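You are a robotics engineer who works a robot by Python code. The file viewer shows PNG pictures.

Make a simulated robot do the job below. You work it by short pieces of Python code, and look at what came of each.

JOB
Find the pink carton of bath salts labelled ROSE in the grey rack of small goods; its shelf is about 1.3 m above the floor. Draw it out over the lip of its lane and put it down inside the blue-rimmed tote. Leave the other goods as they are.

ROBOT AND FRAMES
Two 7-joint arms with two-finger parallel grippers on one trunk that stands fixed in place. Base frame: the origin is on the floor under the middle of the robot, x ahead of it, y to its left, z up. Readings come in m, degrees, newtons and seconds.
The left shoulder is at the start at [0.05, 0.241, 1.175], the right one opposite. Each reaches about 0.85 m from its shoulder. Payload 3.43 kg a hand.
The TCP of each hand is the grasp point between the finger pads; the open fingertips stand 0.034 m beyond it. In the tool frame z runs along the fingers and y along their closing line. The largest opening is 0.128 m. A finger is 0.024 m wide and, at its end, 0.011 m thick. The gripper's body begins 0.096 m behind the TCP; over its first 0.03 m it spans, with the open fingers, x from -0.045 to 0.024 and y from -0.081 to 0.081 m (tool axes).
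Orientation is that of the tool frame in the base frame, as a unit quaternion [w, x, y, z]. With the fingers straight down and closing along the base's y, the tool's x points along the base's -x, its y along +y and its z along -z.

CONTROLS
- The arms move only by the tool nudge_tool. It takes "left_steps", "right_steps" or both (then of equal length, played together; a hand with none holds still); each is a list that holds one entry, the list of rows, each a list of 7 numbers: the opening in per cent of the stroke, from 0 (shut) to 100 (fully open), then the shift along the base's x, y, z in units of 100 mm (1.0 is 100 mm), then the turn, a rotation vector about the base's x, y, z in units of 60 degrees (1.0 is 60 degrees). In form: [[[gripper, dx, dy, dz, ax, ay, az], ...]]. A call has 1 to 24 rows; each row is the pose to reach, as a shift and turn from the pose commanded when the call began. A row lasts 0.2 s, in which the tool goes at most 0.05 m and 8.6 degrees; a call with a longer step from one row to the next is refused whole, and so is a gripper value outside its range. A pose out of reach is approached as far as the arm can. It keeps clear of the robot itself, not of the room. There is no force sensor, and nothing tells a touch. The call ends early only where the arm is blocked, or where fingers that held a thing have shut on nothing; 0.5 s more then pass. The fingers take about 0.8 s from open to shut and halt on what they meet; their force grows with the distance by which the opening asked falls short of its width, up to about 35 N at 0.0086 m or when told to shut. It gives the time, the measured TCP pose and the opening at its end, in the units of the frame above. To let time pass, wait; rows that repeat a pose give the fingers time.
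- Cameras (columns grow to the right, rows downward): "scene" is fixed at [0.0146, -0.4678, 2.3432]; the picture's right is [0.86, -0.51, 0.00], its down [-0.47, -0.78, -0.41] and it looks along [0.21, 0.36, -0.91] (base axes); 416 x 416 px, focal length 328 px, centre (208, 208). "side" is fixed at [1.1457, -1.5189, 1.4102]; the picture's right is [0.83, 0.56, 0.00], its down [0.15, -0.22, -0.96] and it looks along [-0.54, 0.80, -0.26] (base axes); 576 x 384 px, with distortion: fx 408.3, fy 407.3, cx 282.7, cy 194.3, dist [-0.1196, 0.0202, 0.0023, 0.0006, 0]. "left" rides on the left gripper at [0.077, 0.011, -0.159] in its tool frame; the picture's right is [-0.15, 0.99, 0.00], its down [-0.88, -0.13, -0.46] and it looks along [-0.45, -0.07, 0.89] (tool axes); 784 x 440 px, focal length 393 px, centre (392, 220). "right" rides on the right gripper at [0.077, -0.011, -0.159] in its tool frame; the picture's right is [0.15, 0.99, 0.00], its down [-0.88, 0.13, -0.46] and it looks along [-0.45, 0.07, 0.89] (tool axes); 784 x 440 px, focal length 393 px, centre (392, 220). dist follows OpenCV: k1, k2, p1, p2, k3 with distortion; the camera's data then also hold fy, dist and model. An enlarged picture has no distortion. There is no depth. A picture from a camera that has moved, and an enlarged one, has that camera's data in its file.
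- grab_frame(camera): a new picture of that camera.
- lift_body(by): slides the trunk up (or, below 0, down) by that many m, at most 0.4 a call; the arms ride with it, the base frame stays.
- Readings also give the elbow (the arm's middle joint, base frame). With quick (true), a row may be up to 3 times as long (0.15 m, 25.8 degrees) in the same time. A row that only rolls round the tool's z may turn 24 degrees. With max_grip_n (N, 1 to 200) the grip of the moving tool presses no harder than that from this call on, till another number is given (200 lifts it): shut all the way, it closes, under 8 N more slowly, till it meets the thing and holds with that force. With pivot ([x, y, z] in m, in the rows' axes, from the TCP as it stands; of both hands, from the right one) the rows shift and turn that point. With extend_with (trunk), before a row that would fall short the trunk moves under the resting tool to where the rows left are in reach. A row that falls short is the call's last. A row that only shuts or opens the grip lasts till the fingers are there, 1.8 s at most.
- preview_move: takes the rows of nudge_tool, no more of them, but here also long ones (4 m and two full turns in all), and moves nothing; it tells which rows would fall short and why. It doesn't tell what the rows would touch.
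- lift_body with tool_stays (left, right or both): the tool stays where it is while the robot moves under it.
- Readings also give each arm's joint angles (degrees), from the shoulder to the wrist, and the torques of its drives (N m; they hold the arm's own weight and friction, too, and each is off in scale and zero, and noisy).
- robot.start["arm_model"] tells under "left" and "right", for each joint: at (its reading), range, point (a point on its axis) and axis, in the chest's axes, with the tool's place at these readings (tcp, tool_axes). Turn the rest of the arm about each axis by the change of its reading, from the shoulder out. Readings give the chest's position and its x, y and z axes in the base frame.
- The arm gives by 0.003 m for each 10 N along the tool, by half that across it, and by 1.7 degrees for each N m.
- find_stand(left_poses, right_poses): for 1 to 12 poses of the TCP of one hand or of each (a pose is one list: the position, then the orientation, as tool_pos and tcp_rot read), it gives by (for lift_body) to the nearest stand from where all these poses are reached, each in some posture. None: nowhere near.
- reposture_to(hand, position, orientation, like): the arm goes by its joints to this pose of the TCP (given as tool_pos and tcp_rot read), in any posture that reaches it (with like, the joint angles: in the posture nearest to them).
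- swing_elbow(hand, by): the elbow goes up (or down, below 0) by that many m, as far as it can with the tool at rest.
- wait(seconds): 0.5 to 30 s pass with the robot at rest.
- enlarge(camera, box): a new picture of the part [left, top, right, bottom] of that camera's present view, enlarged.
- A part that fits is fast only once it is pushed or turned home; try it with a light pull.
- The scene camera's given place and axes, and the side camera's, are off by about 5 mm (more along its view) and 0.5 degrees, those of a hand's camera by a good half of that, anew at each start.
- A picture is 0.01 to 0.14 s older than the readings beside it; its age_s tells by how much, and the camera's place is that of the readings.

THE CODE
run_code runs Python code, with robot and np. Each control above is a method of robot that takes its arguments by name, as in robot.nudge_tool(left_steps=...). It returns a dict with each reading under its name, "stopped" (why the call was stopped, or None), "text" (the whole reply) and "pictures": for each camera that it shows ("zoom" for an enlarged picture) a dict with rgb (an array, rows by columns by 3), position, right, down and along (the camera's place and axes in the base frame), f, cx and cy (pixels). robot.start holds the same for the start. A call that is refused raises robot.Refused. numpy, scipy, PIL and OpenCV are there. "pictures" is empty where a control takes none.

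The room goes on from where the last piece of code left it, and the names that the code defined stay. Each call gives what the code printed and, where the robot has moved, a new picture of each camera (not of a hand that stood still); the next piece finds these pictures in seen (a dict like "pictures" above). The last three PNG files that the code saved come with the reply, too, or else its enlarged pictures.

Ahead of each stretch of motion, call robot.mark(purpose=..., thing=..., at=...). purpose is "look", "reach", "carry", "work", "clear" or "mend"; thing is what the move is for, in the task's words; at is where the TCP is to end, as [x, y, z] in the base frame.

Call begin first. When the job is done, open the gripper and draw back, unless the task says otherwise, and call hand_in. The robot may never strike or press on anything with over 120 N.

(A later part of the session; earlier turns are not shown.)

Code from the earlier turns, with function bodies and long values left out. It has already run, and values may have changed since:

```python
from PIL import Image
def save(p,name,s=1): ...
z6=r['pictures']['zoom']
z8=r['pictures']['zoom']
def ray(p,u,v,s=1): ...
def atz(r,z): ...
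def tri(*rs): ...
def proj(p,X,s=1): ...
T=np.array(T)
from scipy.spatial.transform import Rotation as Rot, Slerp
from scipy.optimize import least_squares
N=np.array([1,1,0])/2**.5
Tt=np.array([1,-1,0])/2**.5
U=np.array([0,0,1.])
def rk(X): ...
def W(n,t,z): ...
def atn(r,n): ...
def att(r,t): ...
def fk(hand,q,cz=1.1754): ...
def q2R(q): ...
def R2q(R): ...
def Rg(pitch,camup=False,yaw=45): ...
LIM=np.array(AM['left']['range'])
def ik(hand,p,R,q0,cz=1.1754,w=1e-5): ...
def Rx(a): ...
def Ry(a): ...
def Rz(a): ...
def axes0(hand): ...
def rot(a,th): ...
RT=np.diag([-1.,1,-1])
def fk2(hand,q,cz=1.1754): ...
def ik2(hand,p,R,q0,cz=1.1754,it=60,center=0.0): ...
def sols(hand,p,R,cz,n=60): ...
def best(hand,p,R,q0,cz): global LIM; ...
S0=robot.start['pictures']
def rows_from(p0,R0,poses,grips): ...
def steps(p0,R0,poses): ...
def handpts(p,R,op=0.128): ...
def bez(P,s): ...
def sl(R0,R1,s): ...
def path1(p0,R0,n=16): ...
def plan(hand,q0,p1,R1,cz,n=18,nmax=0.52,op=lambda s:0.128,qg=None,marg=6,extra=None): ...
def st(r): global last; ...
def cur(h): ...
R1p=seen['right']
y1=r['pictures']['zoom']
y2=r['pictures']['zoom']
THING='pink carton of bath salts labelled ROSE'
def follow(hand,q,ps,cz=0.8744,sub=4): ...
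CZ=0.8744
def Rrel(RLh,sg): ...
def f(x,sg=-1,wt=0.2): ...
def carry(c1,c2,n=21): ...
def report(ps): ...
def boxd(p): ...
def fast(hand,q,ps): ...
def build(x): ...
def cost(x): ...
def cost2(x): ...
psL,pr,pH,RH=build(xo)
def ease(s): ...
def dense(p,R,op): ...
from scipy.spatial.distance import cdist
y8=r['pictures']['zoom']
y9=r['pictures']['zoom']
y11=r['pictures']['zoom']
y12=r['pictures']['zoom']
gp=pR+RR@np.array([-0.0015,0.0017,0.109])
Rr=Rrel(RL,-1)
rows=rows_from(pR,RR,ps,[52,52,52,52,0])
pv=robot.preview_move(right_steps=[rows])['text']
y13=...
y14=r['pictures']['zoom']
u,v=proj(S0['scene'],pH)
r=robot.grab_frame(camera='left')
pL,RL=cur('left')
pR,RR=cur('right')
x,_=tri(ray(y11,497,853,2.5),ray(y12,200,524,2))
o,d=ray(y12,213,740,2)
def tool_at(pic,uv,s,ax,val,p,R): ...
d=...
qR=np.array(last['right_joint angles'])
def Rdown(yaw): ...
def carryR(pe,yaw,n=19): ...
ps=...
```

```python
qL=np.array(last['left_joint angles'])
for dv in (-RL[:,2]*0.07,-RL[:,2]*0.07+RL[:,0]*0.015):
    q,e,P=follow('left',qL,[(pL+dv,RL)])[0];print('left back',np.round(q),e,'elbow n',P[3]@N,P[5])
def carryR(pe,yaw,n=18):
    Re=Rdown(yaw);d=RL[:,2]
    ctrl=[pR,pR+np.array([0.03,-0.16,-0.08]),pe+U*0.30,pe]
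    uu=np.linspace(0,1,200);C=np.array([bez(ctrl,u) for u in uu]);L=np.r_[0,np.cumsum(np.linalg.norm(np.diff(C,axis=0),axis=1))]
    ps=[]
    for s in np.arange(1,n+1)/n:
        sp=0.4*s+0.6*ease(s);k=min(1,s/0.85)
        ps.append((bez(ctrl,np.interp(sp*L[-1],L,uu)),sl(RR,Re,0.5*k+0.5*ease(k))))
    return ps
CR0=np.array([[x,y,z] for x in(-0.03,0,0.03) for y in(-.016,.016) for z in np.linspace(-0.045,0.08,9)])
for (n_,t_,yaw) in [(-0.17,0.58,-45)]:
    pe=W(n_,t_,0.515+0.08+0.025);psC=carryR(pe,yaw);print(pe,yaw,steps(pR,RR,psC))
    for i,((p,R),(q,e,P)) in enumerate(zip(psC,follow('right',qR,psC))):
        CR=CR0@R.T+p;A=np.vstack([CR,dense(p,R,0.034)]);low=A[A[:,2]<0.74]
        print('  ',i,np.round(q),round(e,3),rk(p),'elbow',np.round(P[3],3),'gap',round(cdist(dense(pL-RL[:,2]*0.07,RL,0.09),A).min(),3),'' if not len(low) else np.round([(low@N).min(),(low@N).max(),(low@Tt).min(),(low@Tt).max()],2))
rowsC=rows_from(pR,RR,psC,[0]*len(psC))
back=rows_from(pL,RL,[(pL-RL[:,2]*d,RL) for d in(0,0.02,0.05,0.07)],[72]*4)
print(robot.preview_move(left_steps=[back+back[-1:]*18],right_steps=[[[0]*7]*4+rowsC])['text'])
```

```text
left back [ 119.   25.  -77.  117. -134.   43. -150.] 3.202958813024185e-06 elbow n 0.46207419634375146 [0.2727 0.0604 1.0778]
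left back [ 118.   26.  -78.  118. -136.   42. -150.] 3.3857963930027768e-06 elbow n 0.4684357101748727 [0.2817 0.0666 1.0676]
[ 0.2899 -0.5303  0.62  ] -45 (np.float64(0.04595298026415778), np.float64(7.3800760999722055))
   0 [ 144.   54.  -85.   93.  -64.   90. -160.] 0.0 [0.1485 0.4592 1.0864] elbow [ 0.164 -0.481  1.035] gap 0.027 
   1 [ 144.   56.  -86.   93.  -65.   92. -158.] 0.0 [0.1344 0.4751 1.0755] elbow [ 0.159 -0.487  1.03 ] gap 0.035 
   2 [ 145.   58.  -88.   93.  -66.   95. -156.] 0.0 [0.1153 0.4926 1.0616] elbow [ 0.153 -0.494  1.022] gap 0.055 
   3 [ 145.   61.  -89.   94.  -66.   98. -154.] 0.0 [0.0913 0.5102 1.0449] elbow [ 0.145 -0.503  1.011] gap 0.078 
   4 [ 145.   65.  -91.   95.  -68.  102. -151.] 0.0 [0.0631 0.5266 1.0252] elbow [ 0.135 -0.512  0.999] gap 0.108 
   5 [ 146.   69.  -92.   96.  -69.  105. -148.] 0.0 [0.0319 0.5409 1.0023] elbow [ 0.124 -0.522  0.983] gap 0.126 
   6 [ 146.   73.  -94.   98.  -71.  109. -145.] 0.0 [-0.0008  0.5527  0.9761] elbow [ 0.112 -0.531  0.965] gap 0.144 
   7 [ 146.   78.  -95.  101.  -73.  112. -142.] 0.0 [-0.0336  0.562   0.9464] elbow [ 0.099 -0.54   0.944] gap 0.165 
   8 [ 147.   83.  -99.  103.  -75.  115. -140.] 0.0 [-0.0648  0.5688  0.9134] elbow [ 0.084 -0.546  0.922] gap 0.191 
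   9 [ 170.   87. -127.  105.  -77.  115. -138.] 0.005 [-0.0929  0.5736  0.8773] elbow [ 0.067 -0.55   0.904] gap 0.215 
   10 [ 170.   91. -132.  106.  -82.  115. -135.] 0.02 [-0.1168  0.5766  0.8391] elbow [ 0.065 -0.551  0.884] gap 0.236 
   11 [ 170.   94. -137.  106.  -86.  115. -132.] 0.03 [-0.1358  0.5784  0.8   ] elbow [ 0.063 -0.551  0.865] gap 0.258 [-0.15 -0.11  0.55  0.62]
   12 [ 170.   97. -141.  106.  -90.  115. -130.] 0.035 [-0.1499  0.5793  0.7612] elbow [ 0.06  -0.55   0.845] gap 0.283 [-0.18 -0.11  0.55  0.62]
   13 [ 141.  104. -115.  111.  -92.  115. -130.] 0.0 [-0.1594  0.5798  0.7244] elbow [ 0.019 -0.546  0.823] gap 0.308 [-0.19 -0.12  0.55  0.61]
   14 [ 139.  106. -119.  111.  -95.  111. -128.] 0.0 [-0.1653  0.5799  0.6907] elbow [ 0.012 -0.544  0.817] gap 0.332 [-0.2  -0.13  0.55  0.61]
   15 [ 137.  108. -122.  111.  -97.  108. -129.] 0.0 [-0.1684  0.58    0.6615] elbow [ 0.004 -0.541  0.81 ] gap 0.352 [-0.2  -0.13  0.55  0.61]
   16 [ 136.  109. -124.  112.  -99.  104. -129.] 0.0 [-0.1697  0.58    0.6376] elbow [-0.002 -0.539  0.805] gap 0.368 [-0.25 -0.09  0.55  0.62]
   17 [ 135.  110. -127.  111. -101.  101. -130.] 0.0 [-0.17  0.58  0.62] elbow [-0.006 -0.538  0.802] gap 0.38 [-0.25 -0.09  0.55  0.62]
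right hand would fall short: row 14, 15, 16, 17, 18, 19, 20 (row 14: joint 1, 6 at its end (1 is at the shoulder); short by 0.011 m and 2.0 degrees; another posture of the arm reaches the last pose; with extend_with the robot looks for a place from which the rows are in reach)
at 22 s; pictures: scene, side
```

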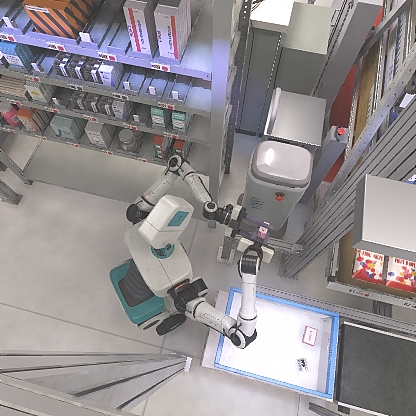

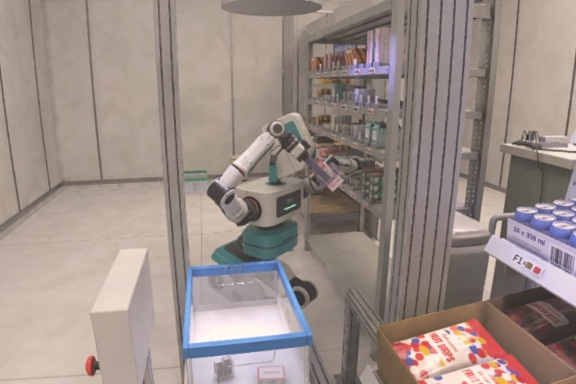

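```python
for n_ in(-0.12,-0.2):
  for t_ in(0.54,0.62,0.70):
    for yaw in(-20,-45,-90):
        pe=W(n_,t_,0.595);ps=carryR(pe,yaw);F=fast('right',qR,ps);Qs=np.array([q for q,P in F])
        print(n_,t_,yaw,np.round(Qs[-1]),'maxJ6',round(Qs[:,5].max()),'minJ7',round(Qs[:,6].min()),'elbow',np.round(F[-1][1][3],2))
pe=W(-0.16,0.60,0.595)
for g in([140,40,-140,105,-25,60,-130],[130,50,-130,105,-40,70,-130],[120,60,-120,105,-50,80,-130]):
    q,e,P=ik2('right',pe+U*0.10,Rdown(-45),g,CZ);print('hover',np.round(q),e,P[3]);q2,e,P=follow('right',q,[(pe,Rdown(-45))])[0];print('  down',np.round(q2),P[3])
    for s in np.linspace(0,1,9):
        p,R,P,_=fk2('right',qR+(q-qR)*s,CZ);print('     ',rk(p),np.round(R[:,2],2),'bottom',np.round(rk(p+R[:,2]*0.08),3),np.round(P[3],2))
```

```text
-0.12 0.54 -20 [ 120.  103. -124.  120.  -98.   89. -141.] maxJ6 112 minJ7 -161 elbow [ 0.01 -0.55  0.84]
-0.12 0.54 -45 [ 122.  104. -125.  120.  -98.   90. -116.] maxJ6 112 minJ7 -160 elbow [ 0.01 -0.55  0.83]
-0.12 0.54 -90 [ 124.  104. -128.  120.  -99.   91.  -71.] maxJ6 113 minJ7 -158 elbow [ 0.01 -0.55  0.83]
-0.12 0.62 -20 [ 116.   93. -123.  101.  -93.   84. -151.] maxJ6 110 minJ7 -161 elbow [ 0.06 -0.55  0.87]
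-0.12 0.62 -45 [ 118.   93. -124.  101.  -93.   84. -126.] maxJ6 109 minJ7 -160 elbow [ 0.06 -0.55  0.87]
-0.12 0.62 -90 [ 120.   93. -127.  101.  -93.   84.  -81.] maxJ6 109 minJ7 -158 elbow [ 0.06 -0.55  0.86]
-0.12 0.7 -20 [ 109.   81. -120.   79.  -85.   79. -163.] maxJ6 108 minJ7 -166 elbow [ 0.12 -0.54  0.89]
-0.12 0.7 -45 [ 110.   80. -122.   79.  -84.   79. -138.] maxJ6 107 minJ7 -160 elbow [ 0.12 -0.54  0.89]
-0.12 0.7 -90 [ 112.   80. -124.   79.  -84.   78.  -93.] maxJ6 106 minJ7 -158 elbow [ 0.12 -0.54  0.89]
-0.2 0.54 -20 [ 127.  120. -121.  119. -104.  100. -157.] maxJ6 121 minJ7 -161 elbow [-0.06 -0.52  0.78]
-0.2 0.54 -45 [ 129.  121. -122.  119. -105.  101. -133.] maxJ6 121 minJ7 -160 elbow [-0.06 -0.52  0.78]
-0.2 0.54 -90 [ 132.  121. -123.  119. -106.  103.  -88.] maxJ6 122 minJ7 -158 elbow [-0.05 -0.51  0.77]
-0.2 0.62 -20 [ 124.  106. -123.  100.  -99.   91. -163.] maxJ6 117 minJ7 -164 elbow [-0.   -0.54  0.83]
-0.2 0.62 -45 [ 126.  106. -124.  100.  -99.   92. -138.] maxJ6 116 minJ7 -160 elbow [-0.   -0.54  0.82]
-0.2 0.62 -90 [ 129.  107. -126.  100. -100.   93.  -93.] maxJ6 117 minJ7 -158 elbow [-0.   -0.54  0.82]
-0.2 0.7 -20 [ 115.   90. -123.   78.  -88.   82. -173.] maxJ6 113 minJ7 -173 elbow [ 0.07 -0.55  0.87]
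-0.2 0.7 -45 [ 117.   90. -125.   78.  -88.   82. -148.] maxJ6 112 minJ7 -160 elbow [ 0.07 -0.55  0.87]
-0.2 0.7 -90 [ 119.   90. -127.   78.  -88.   82. -103.] maxJ6 111 minJ7 -158 elbow [ 0.07 -0.55  0.87]
hover [ 156.  105. -134.  106.  -98.  114. -129.] 7.210919813771526e-05 [ 0.0362 -0.5445  0.8095]
  down [ 152.  111. -143.  106. -106.  101. -132.] [ 0.0152 -0.5342  0.7776]
      [0.157  0.4461 1.0933] [ 0.61  0.42 -0.68] bottom [0.215 0.457 1.039] [ 0.17 -0.48  1.04]
      [0.1178 0.5068 1.0582] [ 0.62  0.29 -0.73] bottom [0.17  0.526 1.   ] [ 0.15 -0.5   1.02]
      [0.0729 0.5568 1.0169] [ 0.6   0.18 -0.78] bottom [0.117 0.581 0.955] [ 0.13 -0.52  0.99]
      [0.0253 0.5946 0.9698] [ 0.55  0.09 -0.83] bottom [0.061 0.62  0.903] [ 0.11 -0.53  0.97]
      [-0.0219  0.6195  0.9179] [ 0.46  0.02 -0.89] bottom [0.006 0.644 0.847] [ 0.09 -0.54  0.94]
      [-0.066   0.6316  0.8627] [ 0.36 -0.02 -0.93] bottom [-0.047  0.653  0.788] [ 0.08 -0.55  0.91]
      [-0.1048  0.6315  0.806 ] [ 0.25 -0.03 -0.97] bottom [-0.093  0.647  0.728] [ 0.06 -0.55  0.88]
      [-0.1365  0.6204  0.7495] [ 0.12 -0.02 -0.99] bottom [-0.131  0.629  0.67 ] [ 0.05 -0.55  0.84]
      [-0.16   0.6    0.695] [-0. -0. -1.] bottom [-0.16   0.6    0.615] [ 0.04 -0.54  0.81]
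hover [ 152.  104. -131.  106.  -97.  113. -129.] 8.593939534832322e-05 [ 0.0335 -0.5456  0.8158]
  down [ 148.  109. -141.  106. -104.   99. -131.] [ 0.0134 -0.5374  0.7888]
      [0.157  0.4461 1.0933] [ 0.61  0.42 -0.68] bottom [0.215 0.457 1.039] [ 0.17 -0.48  1.04]
      [0.12   0.5057 1.0572] [ 0.62  0.3  -0.73] bottom [0.172 0.524 0.999] [ 0.15 -0.5   1.02]
      [0.0772 0.555  1.0151] [ 0.6   0.19 -0.78] bottom [0.122 0.578 0.953] [ 0.13 -0.52  0.99]
      [0.0314 0.5926 0.9676] [ 0.54  0.1  -0.83] bottom [0.068 0.618 0.901] [ 0.11 -0.53  0.97]
      [-0.0148  0.6177  0.9158] [ 0.46  0.04 -0.89] bottom [0.013 0.642 0.845] [ 0.1  -0.54  0.94]
      [-0.0589  0.6303  0.8609] [ 0.36 -0.01 -0.93] bottom [-0.039  0.651  0.786] [ 0.08 -0.55  0.91]
      [-0.0988  0.6308  0.8048] [ 0.25 -0.02 -0.97] bottom [-0.086  0.646  0.727] [ 0.06 -0.55  0.88]
      [-0.1329  0.6202  0.7489] [ 0.12 -0.02 -0.99] bottom [-0.127  0.628  0.67 ] [ 0.05 -0.55  0.85]
      [-0.1601  0.6     0.695 ] [-0. -0. -1.] bottom [-0.16   0.6    0.615] [ 0.03 -0.55  0.82]
hover [ 142.  102. -123.  106.  -94.  110. -129.] 6.025855105168767e-07 [ 0.0281 -0.5477  0.83  ]
  down [ 136.  106. -134.  106. -101.   94. -130.] [ 0.011  -0.5433  0.8142]
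      [0.157  0.4461 1.0933] [ 0.61  0.42 -0.68] bottom [0.215 0.457 1.039] [ 0.17 -0.48  1.04]
      [0.1249 0.5033 1.0547] [ 0.61  0.31 -0.73] bottom [0.177 0.52  0.996] [ 0.15 -0.5   1.02]
      [0.0872 0.5509 1.0105] [ 0.58  0.22 -0.78] bottom [0.133 0.572 0.948] [ 0.14 -0.51  0.99]
      [0.0456 0.5879 0.9617] [ 0.53  0.13 -0.84] bottom [0.083 0.61  0.895] [ 0.12 -0.53  0.97]
      [0.0019 0.6132 0.9095] [ 0.45  0.07 -0.89] bottom [0.031 0.635 0.838] [ 0.1  -0.54  0.94]
      [-0.0421  0.6267  0.8553] [ 0.36  0.02 -0.93] bottom [-0.021  0.645  0.781] [ 0.09 -0.55  0.91]
      [-0.0847  0.6286  0.8006] [ 0.24 -0.   -0.97] bottom [-0.071  0.642  0.723] [ 0.07 -0.55  0.88]
      [-0.1244  0.6193  0.7467] [ 0.12 -0.01 -0.99] bottom [-0.118  0.627  0.667] [ 0.05 -0.55  0.86]
      [-0.16   0.6    0.695] [ 0. -0. -1.] bottom [-0.16   0.6    0.615] [ 0.03 -0.55  0.83]
at 22 s; pictures: none, as the robot has not moved
```

```python
def swivel(hand,p,R,q,cz=CZ,step=10):
    res=[]
    for sg in(1,-1):
        qq=q.copy();prev=None
        for k in range(30):
            nv=np.linalg.svd(fk2(hand,qq,cz)[3])[2][-1]
            if prev is None: nv=nv*sg
            elif nv@prev<0: nv=-nv
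            prev=nv;q2,e,P=ik2(hand,p,R,np.clip(qq+step*nv,LIM[:,0],LIM[:,1]),cz)
            if e>1e-3 or np.abs(q2-qq).max()<0.5:break
            qq=q2;res.append((qq.copy(),P))
    return sorted(res,key=lambda r:-r[1][3][2])
for n_,t_ in((-0.16,0.60),(-0.14,0.68)):
  for z in(0.595,0.72,0.80):
    pe=W(n_,t_,z);q,e,P=ik2('right',pe,Rdown(-45),[118,90,-120,95,-90,84,-126],CZ);print(n_,t_,z,e)
    for q,P in swivel('right',pe,Rdown(-45),q)[:16:2]: print('   ',np.round(q),np.round(P[3],2))
```

```text
-0.16 0.6 0.595 4.983138683690751e-07
    [ -29.  144.  -37.  106.  -14.   30. -172.] [ 0.18 -0.43  1.08]
    [ -26.  141.  -36.  106.  -23.   31. -165.] [ 0.17 -0.44  1.08]
    [ -21.  136.  -34.  106.  -37.   35. -154.] [ 0.14 -0.47  1.07]
    [ -14.  129.  -33.  106.  -51.   40. -144.] [ 0.11 -0.49  1.05]
    [  -6.  121.  -32.  106.  -63.   48. -137.] [ 0.08 -0.51  1.02]
    [   5.  113.  -35.  106.  -72.   57. -132.] [ 0.05 -0.53  0.99]
    [  19.  107.  -42.  106.  -79.   65. -130.] [ 0.04 -0.54  0.95]
    [  34.  104.  -52.  106.  -84.   71. -129.] [ 0.03 -0.55  0.93]
-0.16 0.6 0.72 6.0295208962717e-06
    [  -6.  147.  -37.  105.  -28.   52. -161.] [ 0.09 -0.42  1.12]
    [  -1.  142.  -34.  105.  -37.   56. -154.] [ 0.07 -0.44  1.11]
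    [   6.  133.  -31.  105.  -49.   63. -145.] [ 0.04 -0.47  1.08]
    [  15.  124.  -30.  105.  -60.   72. -138.] [ 0.02 -0.5   1.04]
    [  25.  115.  -31.  105.  -69.   82. -134.] [ 0.01 -0.53  0.99]
    [  38.  108.  -36.  105.  -76.   90. -131.] [ 0.01 -0.54  0.95]
    [  53.  103.  -45.  105.  -80.   96. -130.] [ 0.01 -0.55  0.92]
    [  68.  101.  -57.  105.  -83.  100. -129.] [ 0.02 -0.55  0.9 ]
-0.16 0.6 0.8 7.450926843718698e-05
    [   3.  147.  -32.   99.  -32.   69. -157.] [ 0.05 -0.42  1.13]
    [   9.  139.  -27.   99.  -43.   75. -149.] [ 0.03 -0.45  1.1 ]
    [  16.  129.  -22.   99.  -53.   83. -142.] [ 0.02 -0.49  1.06]
    [  23.  118.  -18.   99.  -63.   93. -136.] [ 0.01 -0.52  1.01]
    [  31.  108.  -16.   99.  -72.  103. -131.] [ 0.02 -0.54  0.96]
    [  43.   99.  -19.   99.  -79.  112. -129.] [ 0.03 -0.55  0.92]
-0.14 0.68 0.595 5.621604106427892e-05
    [ 135.   85. -147.   85.  -85.   78. -137.] [ 0.09 -0.55  0.89]
    [ 128.   86. -138.   85.  -86.   79. -137.] [ 0.09 -0.55  0.88]
    [ 107.   87. -116.   85.  -88.   81. -137.] [ 0.09 -0.55  0.88]
    [  94.   87. -102.   85.  -89.   82. -137.] [ 0.09 -0.55  0.87]
    [  80.   87.  -87.   85.  -90.   83. -137.] [ 0.09 -0.55  0.87]
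    [  66.   87.  -73.   85.  -91.   83. -137.] [ 0.08 -0.55  0.87]
    [  53.   87.  -58.   85.  -92.   84. -137.] [ 0.08 -0.55  0.86]
    [  39.   86.  -44.   85.  -93.   86. -137.] [ 0.08 -0.55  0.86]
-0.14 0.68 0.72 2.2551171839003405e-06
    [ 155.   83. -147.   84.  -84.   98. -137.] [ 0.09 -0.55  0.91]
    [ 145.   84. -135.   84.  -86.  100. -137.] [ 0.09 -0.55  0.9 ]
    [ 132.   85. -120.   84.  -88.  101. -137.] [ 0.09 -0.55  0.9 ]
    [ 111.   86.  -98.   84.  -90.  103. -137.] [ 0.09 -0.55  0.89]
    [  98.   86.  -84.   84.  -91.  104. -137.] [ 0.09 -0.55  0.88]
    [  84.   85.  -69.   84.  -92.  105. -137.] [ 0.09 -0.55  0.88]
    [  71.   85.  -54.   84.  -94.  107. -137.] [ 0.1  -0.55  0.87]
    [  58.   84.  -39.   84.  -96.  109. -137.] [ 0.1  -0.55  0.86]
-0.14 0.68 0.8 9.402367945912063e-07
    [ 160.   75. -147.   77.  -79.  105. -139.] [ 0.1  -0.54  0.95]
    [ 154.   77. -138.   77.  -82.  108. -139.] [ 0.1  -0.54  0.94]
    [ 143.   79. -123.   77.  -85.  111. -139.] [ 0.1  -0.54  0.93]
    [ 124.   80. -100.   77.  -90.  114. -138.] [ 0.11 -0.54  0.91]
at 22 s; pictures: none, as the robot has not moved
```

```python
pe=W(-0.145,0.67,0.625)
psC=carryR(pe,-45,n=19)
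psLb=[(pL+(-RL[:,2]*0.04+U*0.012)*s,RL) for s in [0.4,0.8]+[1]*17]
q,e,P=follow('left',qL,psLb[:3])[-1];print('left',np.round(q),P[3]@N)
print(pe,steps(pR,RR,psC))
for i,((p,R),(pl,Rl),(q,e,P)) in enumerate(zip(psC,psLb,follow('right',qR,psC))):
    CR=CR0@R.T+p;A=np.vstack([CR,dense(p,R,0.034)]);low=A[A[:,2]<0.745]
    print('  ',i,np.round(q),round(e,3),rk(p),'elbow',np.round(P[3],3),'gap',round(cdist(dense(pl,Rl,0.11),A).min(),3),'' if not len(low) else np.round([(low@N).min(),(low@N).max(),(low@Tt).min(),(low@Tt).max()],2))
rowsC=[[0]*7]+rows_from(pR,RR,psC,[0]*len(psC))
rowsB=[[86,0,0,0,0,0,0]]+rows_from(pL,RL,psLb,[86]*len(psLb))
print(robot.preview_move(left_steps=[rowsB],right_steps=[rowsC])['text'])
```

```text
left [ 120.   20.  -78.  110. -134.   42. -152.] 0.4484028291216096
[ 0.3712 -0.5763  0.625 ] (np.float64(0.04419989685478688), np.float64(6.982245441047328))
   0 [ 144.   54.  -85.   92.  -64.   90. -160.] 0.0 [0.1491 0.4587 1.0868] elbow [ 0.164 -0.481  1.036] gap 0.011 
   1 [ 144.   56.  -86.   92.  -65.   92. -159.] 0.0 [0.1366 0.4745 1.0769] elbow [ 0.16  -0.486  1.03 ] gap 0.013 
   2 [ 144.   58.  -87.   92.  -66.   94. -157.] 0.0 [0.1202 0.493  1.0646] elbow [ 0.155 -0.492  1.023] gap 0.025 
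   3 [ 144.   60.  -89.   92.  -67.   97. -156.] 0.0 [0.1    0.5131 1.05  ] elbow [ 0.15  -0.499  1.015] gap 0.047 
   4 [ 144.   62.  -91.   92.  -68.  100. -154.] 0.0 [0.0766 0.534  1.0329] elbow [ 0.143 -0.507  1.005] gap 0.076 
   5 [ 144.   65.  -92.   92.  -70.  103. -152.] 0.0 [0.0506 0.5551 1.0133] elbow [ 0.136 -0.514  0.994] gap 0.101 
   6 [ 144.   68.  -94.   91.  -72.  106. -151.] 0.0 [0.0229 0.5754 0.9907] elbow [ 0.128 -0.522  0.981] gap 0.115 
   7 [ 143.   72.  -96.   91.  -74.  109. -149.] 0.0 [-0.0056  0.5946  0.965 ] elbow [ 0.12  -0.529  0.966] gap 0.136 
   8 [ 142.   75.  -98.   91.  -77.  110. -148.] 0.0 [-0.0335  0.612   0.936 ] elbow [ 0.112 -0.535  0.951] gap 0.162 
   9 [ 141.   78. -100.   91.  -80.  111. -147.] 0.0 [-0.0597  0.6272  0.9038] elbow [ 0.103 -0.541  0.935] gap 0.192 
   10 [ 139.   82. -103.   91.  -83.  112. -145.] 0.0 [-0.083   0.6399  0.8689] elbow [ 0.095 -0.545  0.92 ] gap 0.214 
   11 [ 137.   84. -105.   91.  -86.  111. -144.] 0.0 [-0.1025  0.6499  0.8321] elbow [ 0.087 -0.548  0.907] gap 0.24 
   12 [ 134.   87. -108.   91.  -88.  109. -142.] 0.0 [-0.1178  0.6575  0.7947] elbow [ 0.081 -0.549  0.896] gap 0.267 [-0.13 -0.09  0.63  0.7 ]
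   13 [ 131.   88. -110.   90.  -89.  106. -140.] 0.0 [-0.1291  0.6628  0.758 ] elbow [ 0.077 -0.55   0.889] gap 0.294 [-0.16 -0.09  0.63  0.7 ]
   14 [ 128.   89. -113.   89.  -89.  102. -138.] 0.0 [-0.1366  0.6663  0.7232] elbow [ 0.075 -0.55   0.884] gap 0.32 [-0.17 -0.1   0.64  0.7 ]
   15 [ 125.   89. -116.   88.  -89.   99. -136.] 0.0 [-0.1413  0.6684  0.6916] elbow [ 0.075 -0.55   0.882] gap 0.343 [-0.18 -0.11  0.64  0.7 ]
   16 [ 122.   89. -118.   89.  -90.   94. -136.] 0.0 [-0.1438  0.6695  0.6642] elbow [ 0.073 -0.551  0.878] gap 0.361 [-0.18 -0.11  0.64  0.7 ]
   17 [ 121.   90. -120.   89.  -90.   90. -136.] 0.0 [-0.1448  0.6699  0.6417] elbow [ 0.072 -0.551  0.876] gap 0.376 [-0.23 -0.06  0.64  0.71]
   18 [ 119.   89. -122.   89.  -90.   87. -136.] 0.0 [-0.145  0.67   0.625] elbow [ 0.072 -0.551  0.875] gap 0.387 [-0.23 -0.06  0.64  0.72]
every row is in reach
at 22 s; pictures: scene, side
```

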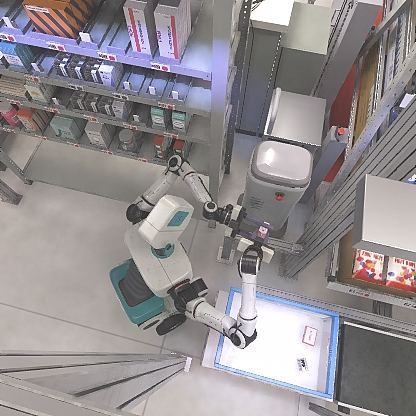

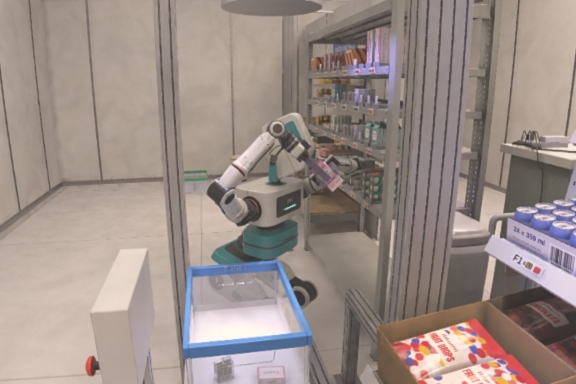

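```python
robot.mark(purpose='clear',thing=THING,at=[float(v) for v in pL])
r=robot.nudge_tool(left_steps=[[[95,0,0,0,0,0,0]]]);st(r)
if r['stopped'] is None and r['left_opening']>0.11 and 0.026<r['right_opening']<0.036:
    pL,RL=cur('left');pR,RR=cur('right')
    pe=W(-0.145,0.67,0.628);psC=carryR(pe,-45,n=19)
    psLb=[(pL-RL[:,2]*0.04*s+U*0.012*w,RL) for s,w in [(0.4,0),(0.8,0.3)]+[(1,1)]*17]
    robot.mark(purpose='carry',thing=THING,at=[float(v) for v in W(-0.145,0.67,0.596)])
    r=robot.nudge_tool(left_steps=[rows_from(pL,RL,psLb,[95]*19)],right_steps=[rows_from(pR,RR,psC,[0]*19)]);st(r)
    r=robot.enlarge(camera='side',box=[175,284,325,384]);y15=r['pictures']['zoom'];save(y15,'a.png',2.5)
    r=robot.enlarge(camera='scene',box=[210,280,345,410]);y16=r['pictures']['zoom'];save(y16,'b.png',2.5)
```

```text
stopped None
clock 23.1
left_tool_pos [0.4444, -0.1922, 1.0775]
left_tcp_rot [0.705, 0.553, 0.441, -0.053]
left_opening 0.122
left_joint angles [117.7, 14.2, -79.4, 103.8, -138.1, 40.0, -151.6]
left_joint torques [11.36, 2.17, 8.15, -5.61, -0.51, -0.32, 0.07]
left_elbow [0.3188, 0.2981, 1.0196]
right_tool_pos [0.4276, -0.2043, 1.0938]
right_tcp_rot [0.383, -0.271, 0.875, 0.119]
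right_opening 0.0339
right_joint angles [144.0, 53.3, -84.0, 92.9, -63.5, 88.7, -161.5]
right_joint torques [10.33, -6.53, 3.33, -4.27, -0.23, -0.83, 0.03]
right_elbow [0.1648, -0.4803, 1.0389]
chest position [0.0005, 0.0008, 0.8749]
left rack coords [0.1783 0.4501 1.0775] elbow n 0.436
stopped None
clock 28.0
left_tool_pos [0.422, -0.1589, 1.0885]
left_tcp_rot [0.704, 0.553, 0.442, -0.054]
left_opening 0.122
left_joint angles [120.2, 20.3, -77.7, 110.3, -133.7, 41.5, -151.9]
left_joint torques [10.91, 1.34, 7.36, -5.61, -0.6, -0.33, 0.08]
left_elbow [0.3051, 0.3281, 1.0292]
right_tool_pos [0.3713, -0.5751, 0.6303]
right_tcp_rot [0.0, 0.383, 0.924, -0.001]
right_opening 0.0339
right_joint angles [109.8, 89.8, -111.4, 88.8, -89.9, 88.3, -135.9]
right_joint torques [8.75, -6.66, 5.08, -1.57, 0.06, 0.17, 0.08]
right_elbow [0.0722, -0.5498, 0.874]
chest position [0.0005, 0.0007, 0.8747]
left rack coords [0.186  0.4108 1.0885] elbow n 0.448
at 28 s; pictures: scene, right, left, side, a.png, b.png
```

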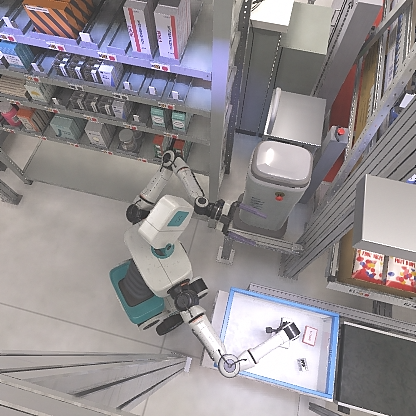

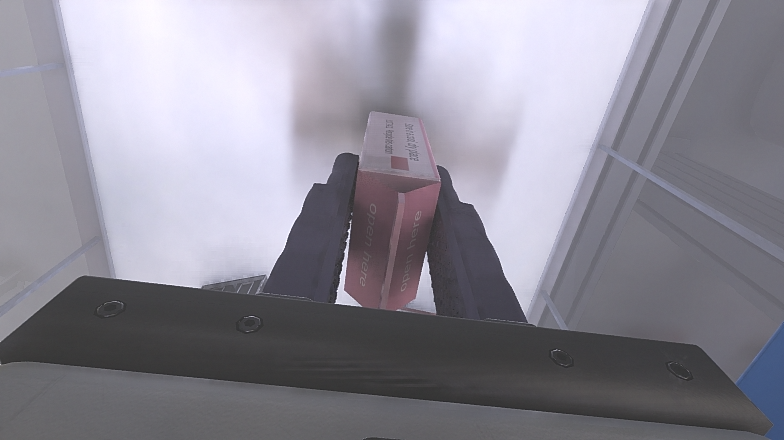

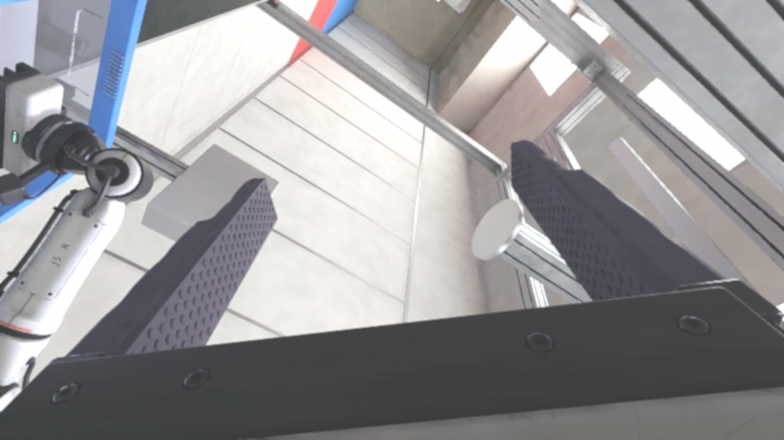

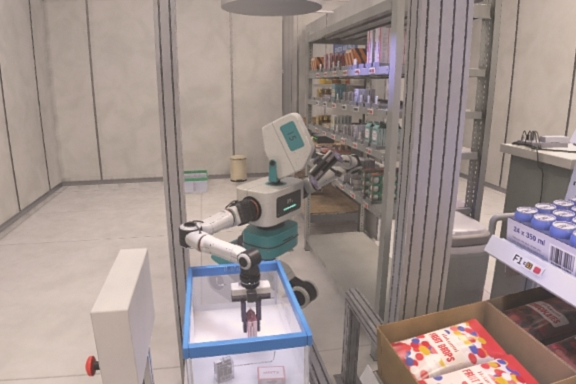

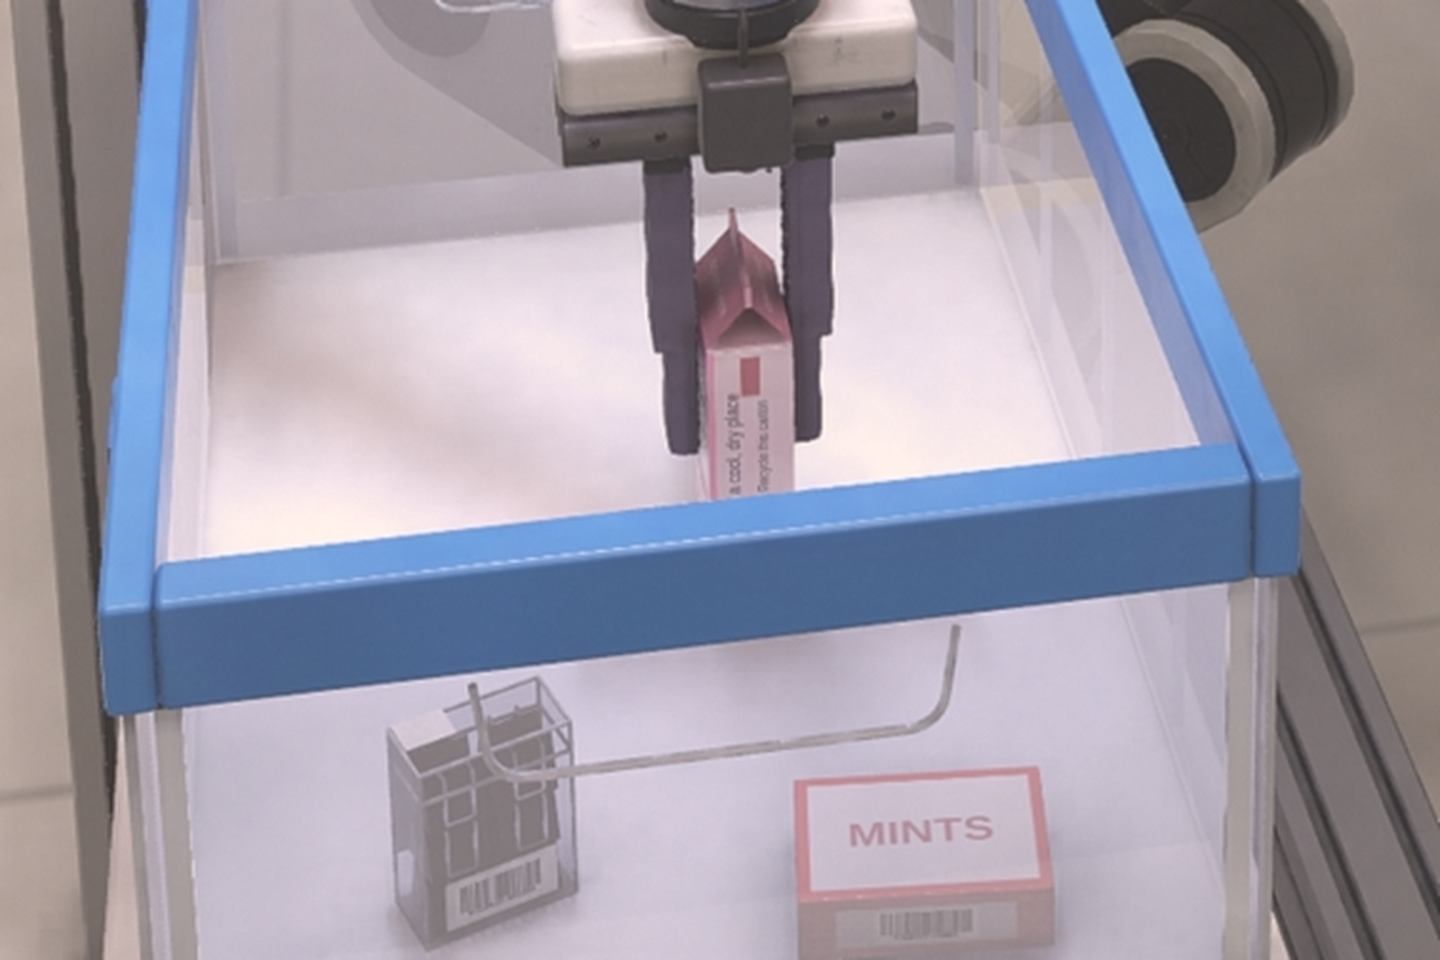

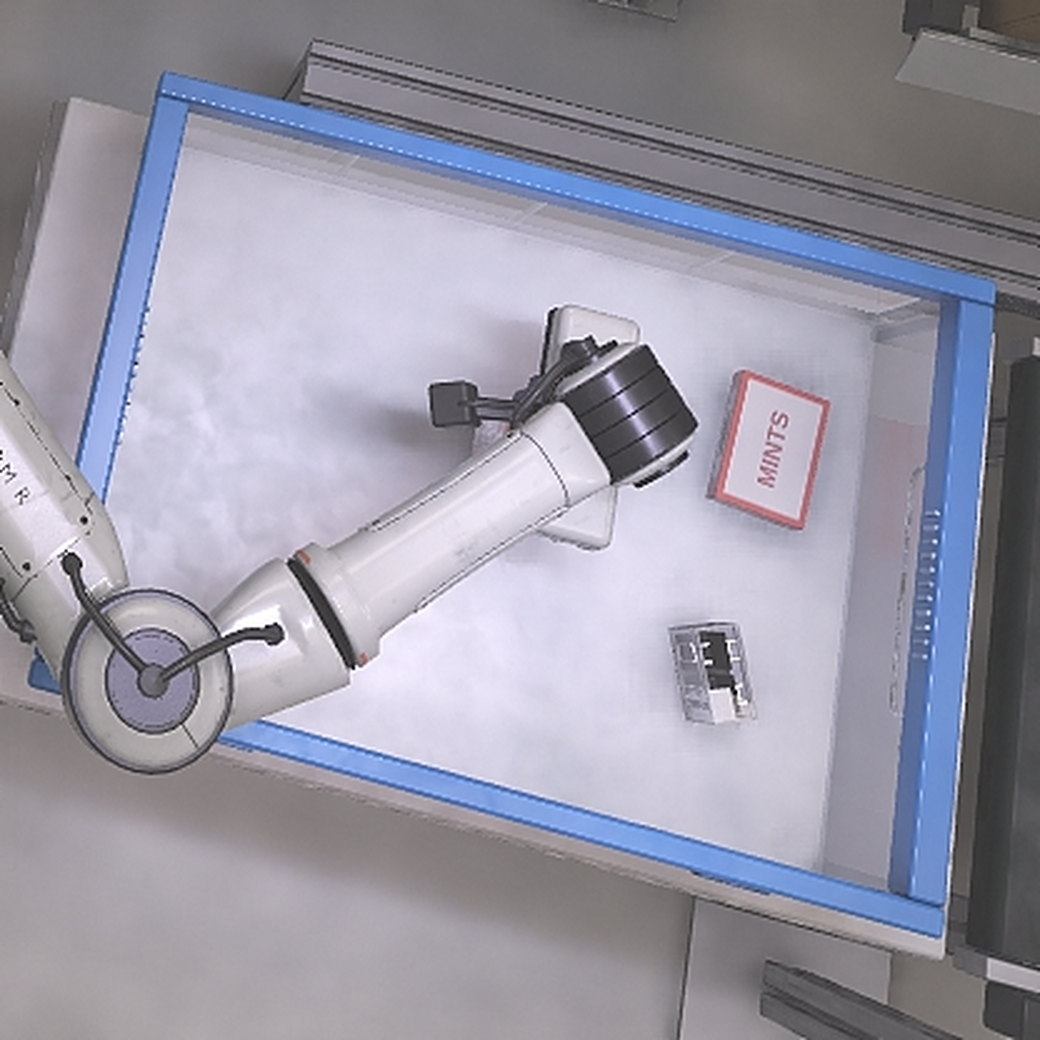

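```python
R3p=seen['right'];pR,RR=cur('right')
pLh=np.array([0.4445,-0.1916,1.0775]);RLh=q2R([0.704,0.554,0.441,-0.054])
pL1=np.array([0.2688,0.4314,1.3704]);RL1=q2R([0.676,-0.26,0.629,0.282])
known=[('side',y15,2.5,(707,349),pR+RR@[-0.030,-0.016,-0.0215]),('side',y15,2.5,(792,342),pR+RR@[-0.030,0.015,-0.0215]),('side',y15,2.5,(732,208),pR+RR@[0.026,-0.0005,-0.046]),
('side',y8,2,(402,443),pLh+RLh@[-0.074,-0.0285,0.002]),('side',y8,2,(526,321),pLh+RLh@[-0.074,0.0285,0.002]),('side',y8,2,(684,716),pLh+RLh@[0.0525,-0.0285,0.017]),('side',y8,2,(811,585),pLh+RLh@[0.0525,0.0285,0.017]),
('scene',y9,2,(400,412),pLh+RLh@[-0.074,0.0285,0.002]),('scene',y9,2,(339,556),pLh+RLh@[-0.074,-0.0285,0.002]),
('scene',y1,2.5,(419,412),W(0.5591,-0.1327,1.4064)),('scene',y1,2.5,(627,451),W(0.5588,-0.0757,1.407)),('side',y2,2.5,(745,409),W(0.5591,-0.1327,1.4064)),('side',y2,2.5,(812,407),W(0.5588,-0.0757,1.407))]
ties=[[('scene',z6,2,a),('side',z8,2,b)] for a,b in [((214,161),(737,80)),((775,301),(913,484)),((741,742),(218,564)),((124,572),(255,118))]]
ties+=[[('scene',y11,2.5,a),('side',y12,2,b)] for a,b in [((476,267),(966,513)),((621,319),(984,660)),((576,535),(671,679)),((426,480),(665,529)),((497,853),(200,524))]]
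def cam(name,p,x):
    d=x[:6] if name=='scene' else x[6:12];Rm=Rot.from_rotvec(d[3:]).as_matrix()
    return dict(p,position=p['position']+d[:3],right=Rm@p['right'],down=Rm@p['down'],along=Rm@p['along'])
def fb(x):
    r=[x[0:3]/0.006,x[3:6]/0.008,x[6:9]/0.006,x[9:12]/0.008]
    for nm,p,s,uv,X in known:
        o,d=ray(cam(nm,p,x),*uv,s);r.append(np.cross(X-o,d)/0.0012)
    Z=[]
    for t in ties:
        rs=[ray(cam(nm,p,x),*uv,s) for nm,p,s,uv in t];X,_=tri(*rs);Z.append(X[2])
        r+=[np.cross(X-o,d)/0.0008 for o,d in rs]
    r.append((np.array(Z[:4])-np.mean(Z[:4]))/0.001)
    return np.concatenate(r)
sb=least_squares(fb,np.zeros(12));xb=sb.x;print(xb,sb.cost)
for t in ties:
    X,e=tri(*[ray(cam(nm,p,xb),*uv,s) for nm,p,s,uv in t]);print(rk(X),round(e[0],4))
for i,uv in((5,(984,731)),(6,(671,750)),(8,(213,740))):
    X,_=tri(*[ray(cam(nm,p,xb),*u_,s) for nm,p,s,u_ in ties[i]]);o,d=ray(cam('side',y12,xb),*uv,2);print('floor',rk(o+d*np.linalg.norm((X-o)[:2])/np.linalg.norm(d[:2])))
print('rib',tri(ray(R3p,598,146),ray(cam('scene',y16,xb),520,223,2.5)),tri(ray(R3p,541,292),ray(cam('scene',y11,xb),385,102,2.5)))
print('carton bottom in tool',tool_at(R3p,(371,111),1,0,0.026,pR,RR),tool_at(R3p,(421,118),1,0,0.026,pR,RR))
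r=robot.enlarge(camera='right',box=[260,60,540,220]);y17=r['pictures']['zoom'];save(y17,'a.png',1.5)
```

```text
[-0.0082 -0.0056  0.0066 -0.0051 -0.0058 -0.0038  0.0011 -0.0021  0.001
  0.0018  0.0037 -0.0007] 12.987523708028258
[0.0029 0.3862 0.7229] 0.0003
[0.0039 0.9128 0.7219] 0.0
[-0.3582  0.9135  0.7231] 0.0003
[-0.3583  0.3858  0.7235] 0.0
[-0.0601  0.8145  0.5489] 0.0002
[-0.066   0.8729  0.5491] 0.0002
[-0.1495  0.8643  0.5492] 0.0002
[-0.1437  0.805   0.5488] 0.0003
[-0.2702  0.8352  0.593 ] 0.0001
floor [-0.0662  0.8728  0.5265]
floor [-0.1498  0.8643  0.5268]
floor [-0.2699  0.8352  0.5249]
rib (array([ 0.4682, -0.4601,  0.5075]), [0.003149735164766248, 0.0031497351647662513]) (array([ 0.549 , -0.5509,  0.5215]), [0.0004477961126200002, 0.0004477961126200078])
carton bottom in tool [ 0.026  -0.0174  0.0802] [0.026  0.0132 0.0814]
at 28 s; pictures: a.png
```

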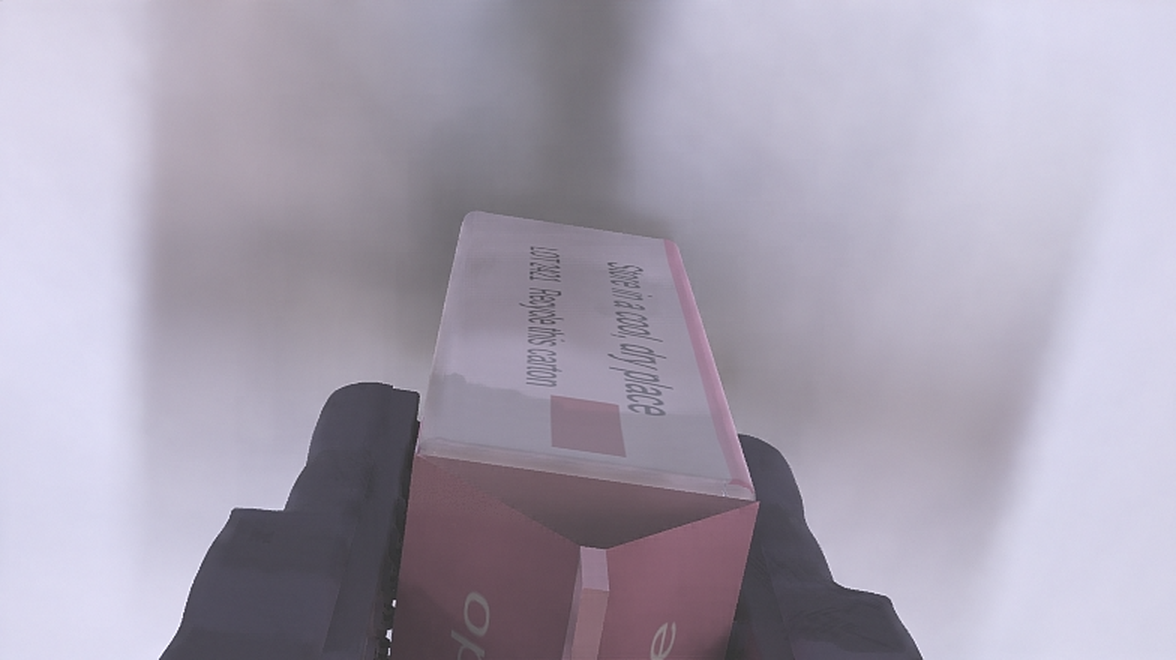

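```python
robot.mark(purpose='carry',thing=THING,at=[float(v) for v in pR-U*0.027])
r=robot.nudge_tool(right_steps=[[[0,0,0,z,0,0,0] for z in(-0.11,-0.19,-0.24,-0.27)]]);st(r)
r=robot.enlarge(camera='right',box=[260,60,540,220]);y18=r['pictures']['zoom'];save(y18,'a.png',1.5)
r=robot.enlarge(camera='side',box=[175,284,325,384]);y19=r['pictures']['zoom'];save(y19,'b.png',2.5)
```

```text
stopped None
clock 29.8
left_tool_pos [0.4217, -0.1585, 1.0887]
left_tcp_rot [0.705, 0.553, 0.442, -0.053]
left_opening 0.122
left_joint angles [120.2, 20.3, -77.7, 110.3, -133.8, 41.5, -151.9]
left_joint torques [10.79, 1.24, 7.76, -5.89, -0.55, -0.33, 0.12]
left_elbow [0.3051, 0.3281, 1.0292]
right_tool_pos [0.3716, -0.5768, 0.6023]
right_tcp_rot [0.001, 0.383, 0.924, -0.001]
right_opening 0.0339
right_joint angles [106.4, 89.2, -113.1, 88.2, -89.6, 83.2, -136.0]
right_joint torques [6.87, -4.37, 4.29, -1.6, -0.02, -0.17, 0.06]
right_elbow [0.0735, -0.5498, 0.8764]
chest position [0.0003, 0.001, 0.8748]
left rack coords [0.1861 0.4103 1.0887] elbow n 0.448
at 30 s; pictures: scene, right, side, a.png, b.png
```

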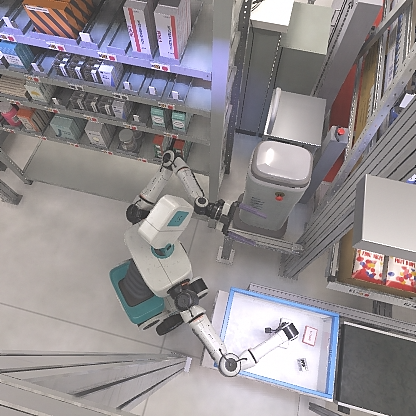

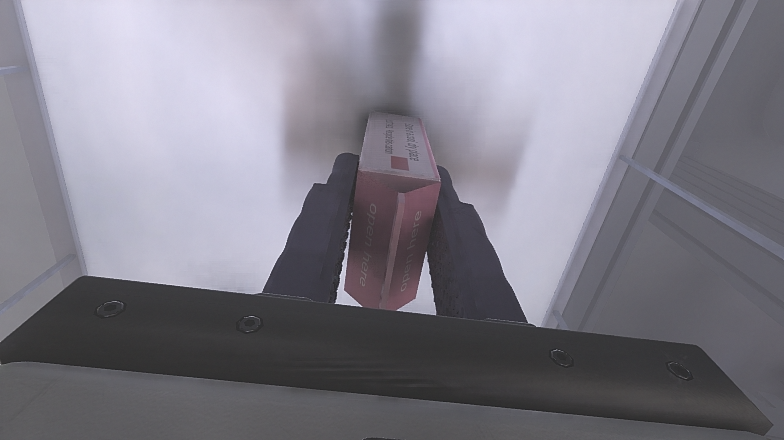

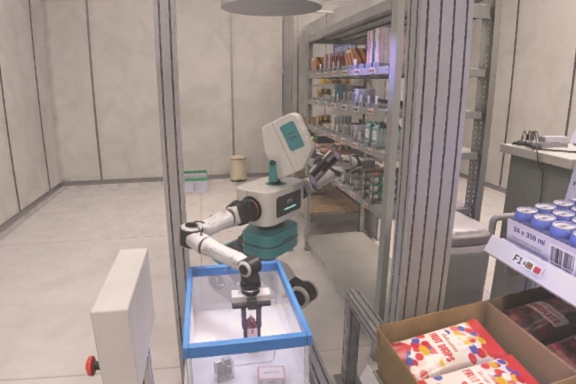

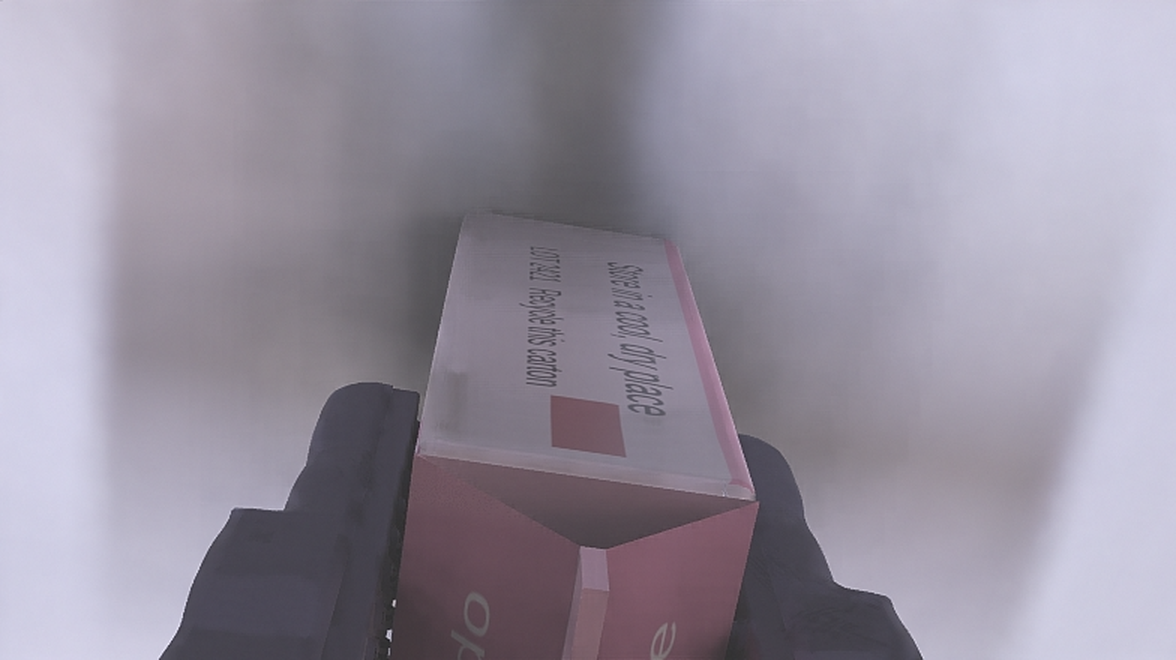

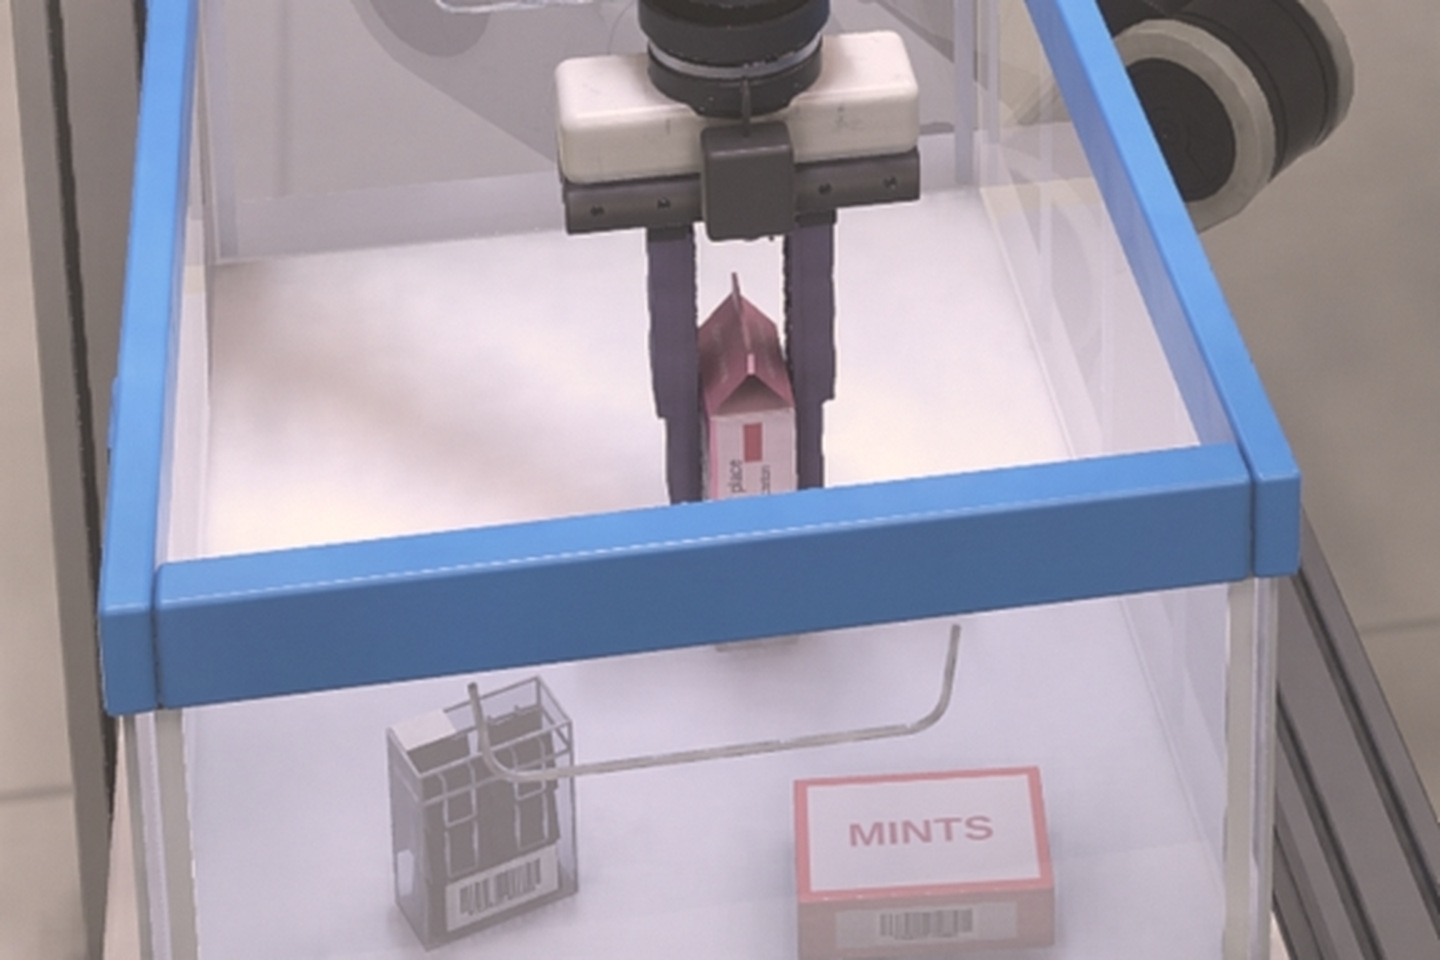

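```python
r=robot.enlarge(camera='side',box=[230,335,290,375]);y20=r['pictures']['zoom']
a=np.asarray(y20['rgb']).astype(float);Image.fromarray(np.clip((a-110)*3,0,255).astype('uint8')).resize((1152,768),Image.BICUBIC).save('a.png')
a=np.asarray(y18['rgb']).astype(float)[80:260,240:540];Image.fromarray(np.clip((a-80)*3,0,255).astype('uint8')).resize((1200,720),Image.BICUBIC).save('b.png')
pR,RR=cur('right');qR=np.array(last['right_joint angles'])
psO=[(pR+U*h,Rot.from_rotvec(-N*np.radians(a)).as_matrix()@RR) for h,a in[(0.015,0),(0.045,0),(0.085,0),(0.128,1),(0.17,4),(0.20,7),(0.215,8)]]
for (p,R),(q,e,P) in zip(psO,follow('right',qR,psO)): print(np.round(q),round(e,4),R[:,2],P[3])
rowsO=[[58,0,0,0,0,0,0]]+rows_from(pR,RR,psO,[58]*7)
print(robot.preview_move(right_steps=[rowsO])['text'])
```

```text
[ 108.   89. -112.   88.  -90.   86. -136.] 0.0 [ 0.0011 -0.0026 -1.    ] [ 0.0724 -0.5508  0.874 ]
[ 111.   90. -109.   89.  -90.   91. -136.] 0.0001 [ 0.0011 -0.0026 -1.    ] [ 0.0718 -0.5508  0.8757]
[ 114.   89. -106.   88.  -90.   98. -136.] 0.0 [ 0.0011 -0.0026 -1.    ] [ 0.0749 -0.5506  0.8798]
[ 118.   88. -102.   87.  -91.  105. -136.] 0.0 [ 0.0134 -0.015  -0.9998] [ 0.0797 -0.55    0.8856]
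[ 122.   87.  -99.   88.  -92.  110. -135.] 0.0 [ 0.0504 -0.0519 -0.9974] [ 0.0829 -0.5494  0.8913]
[ 124.   86.  -97.   88.  -94.  113. -135.] 0.0001 [ 0.0872 -0.0888 -0.9922] [ 0.0852 -0.5488  0.896 ]
[ 126.   85.  -96.   88.  -95.  115. -135.] 0.0 [ 0.0995 -0.101  -0.9899] [ 0.0882 -0.5482  0.8998]
every row is in reach
at 30 s; pictures: scene, side, a.png, b.png
```

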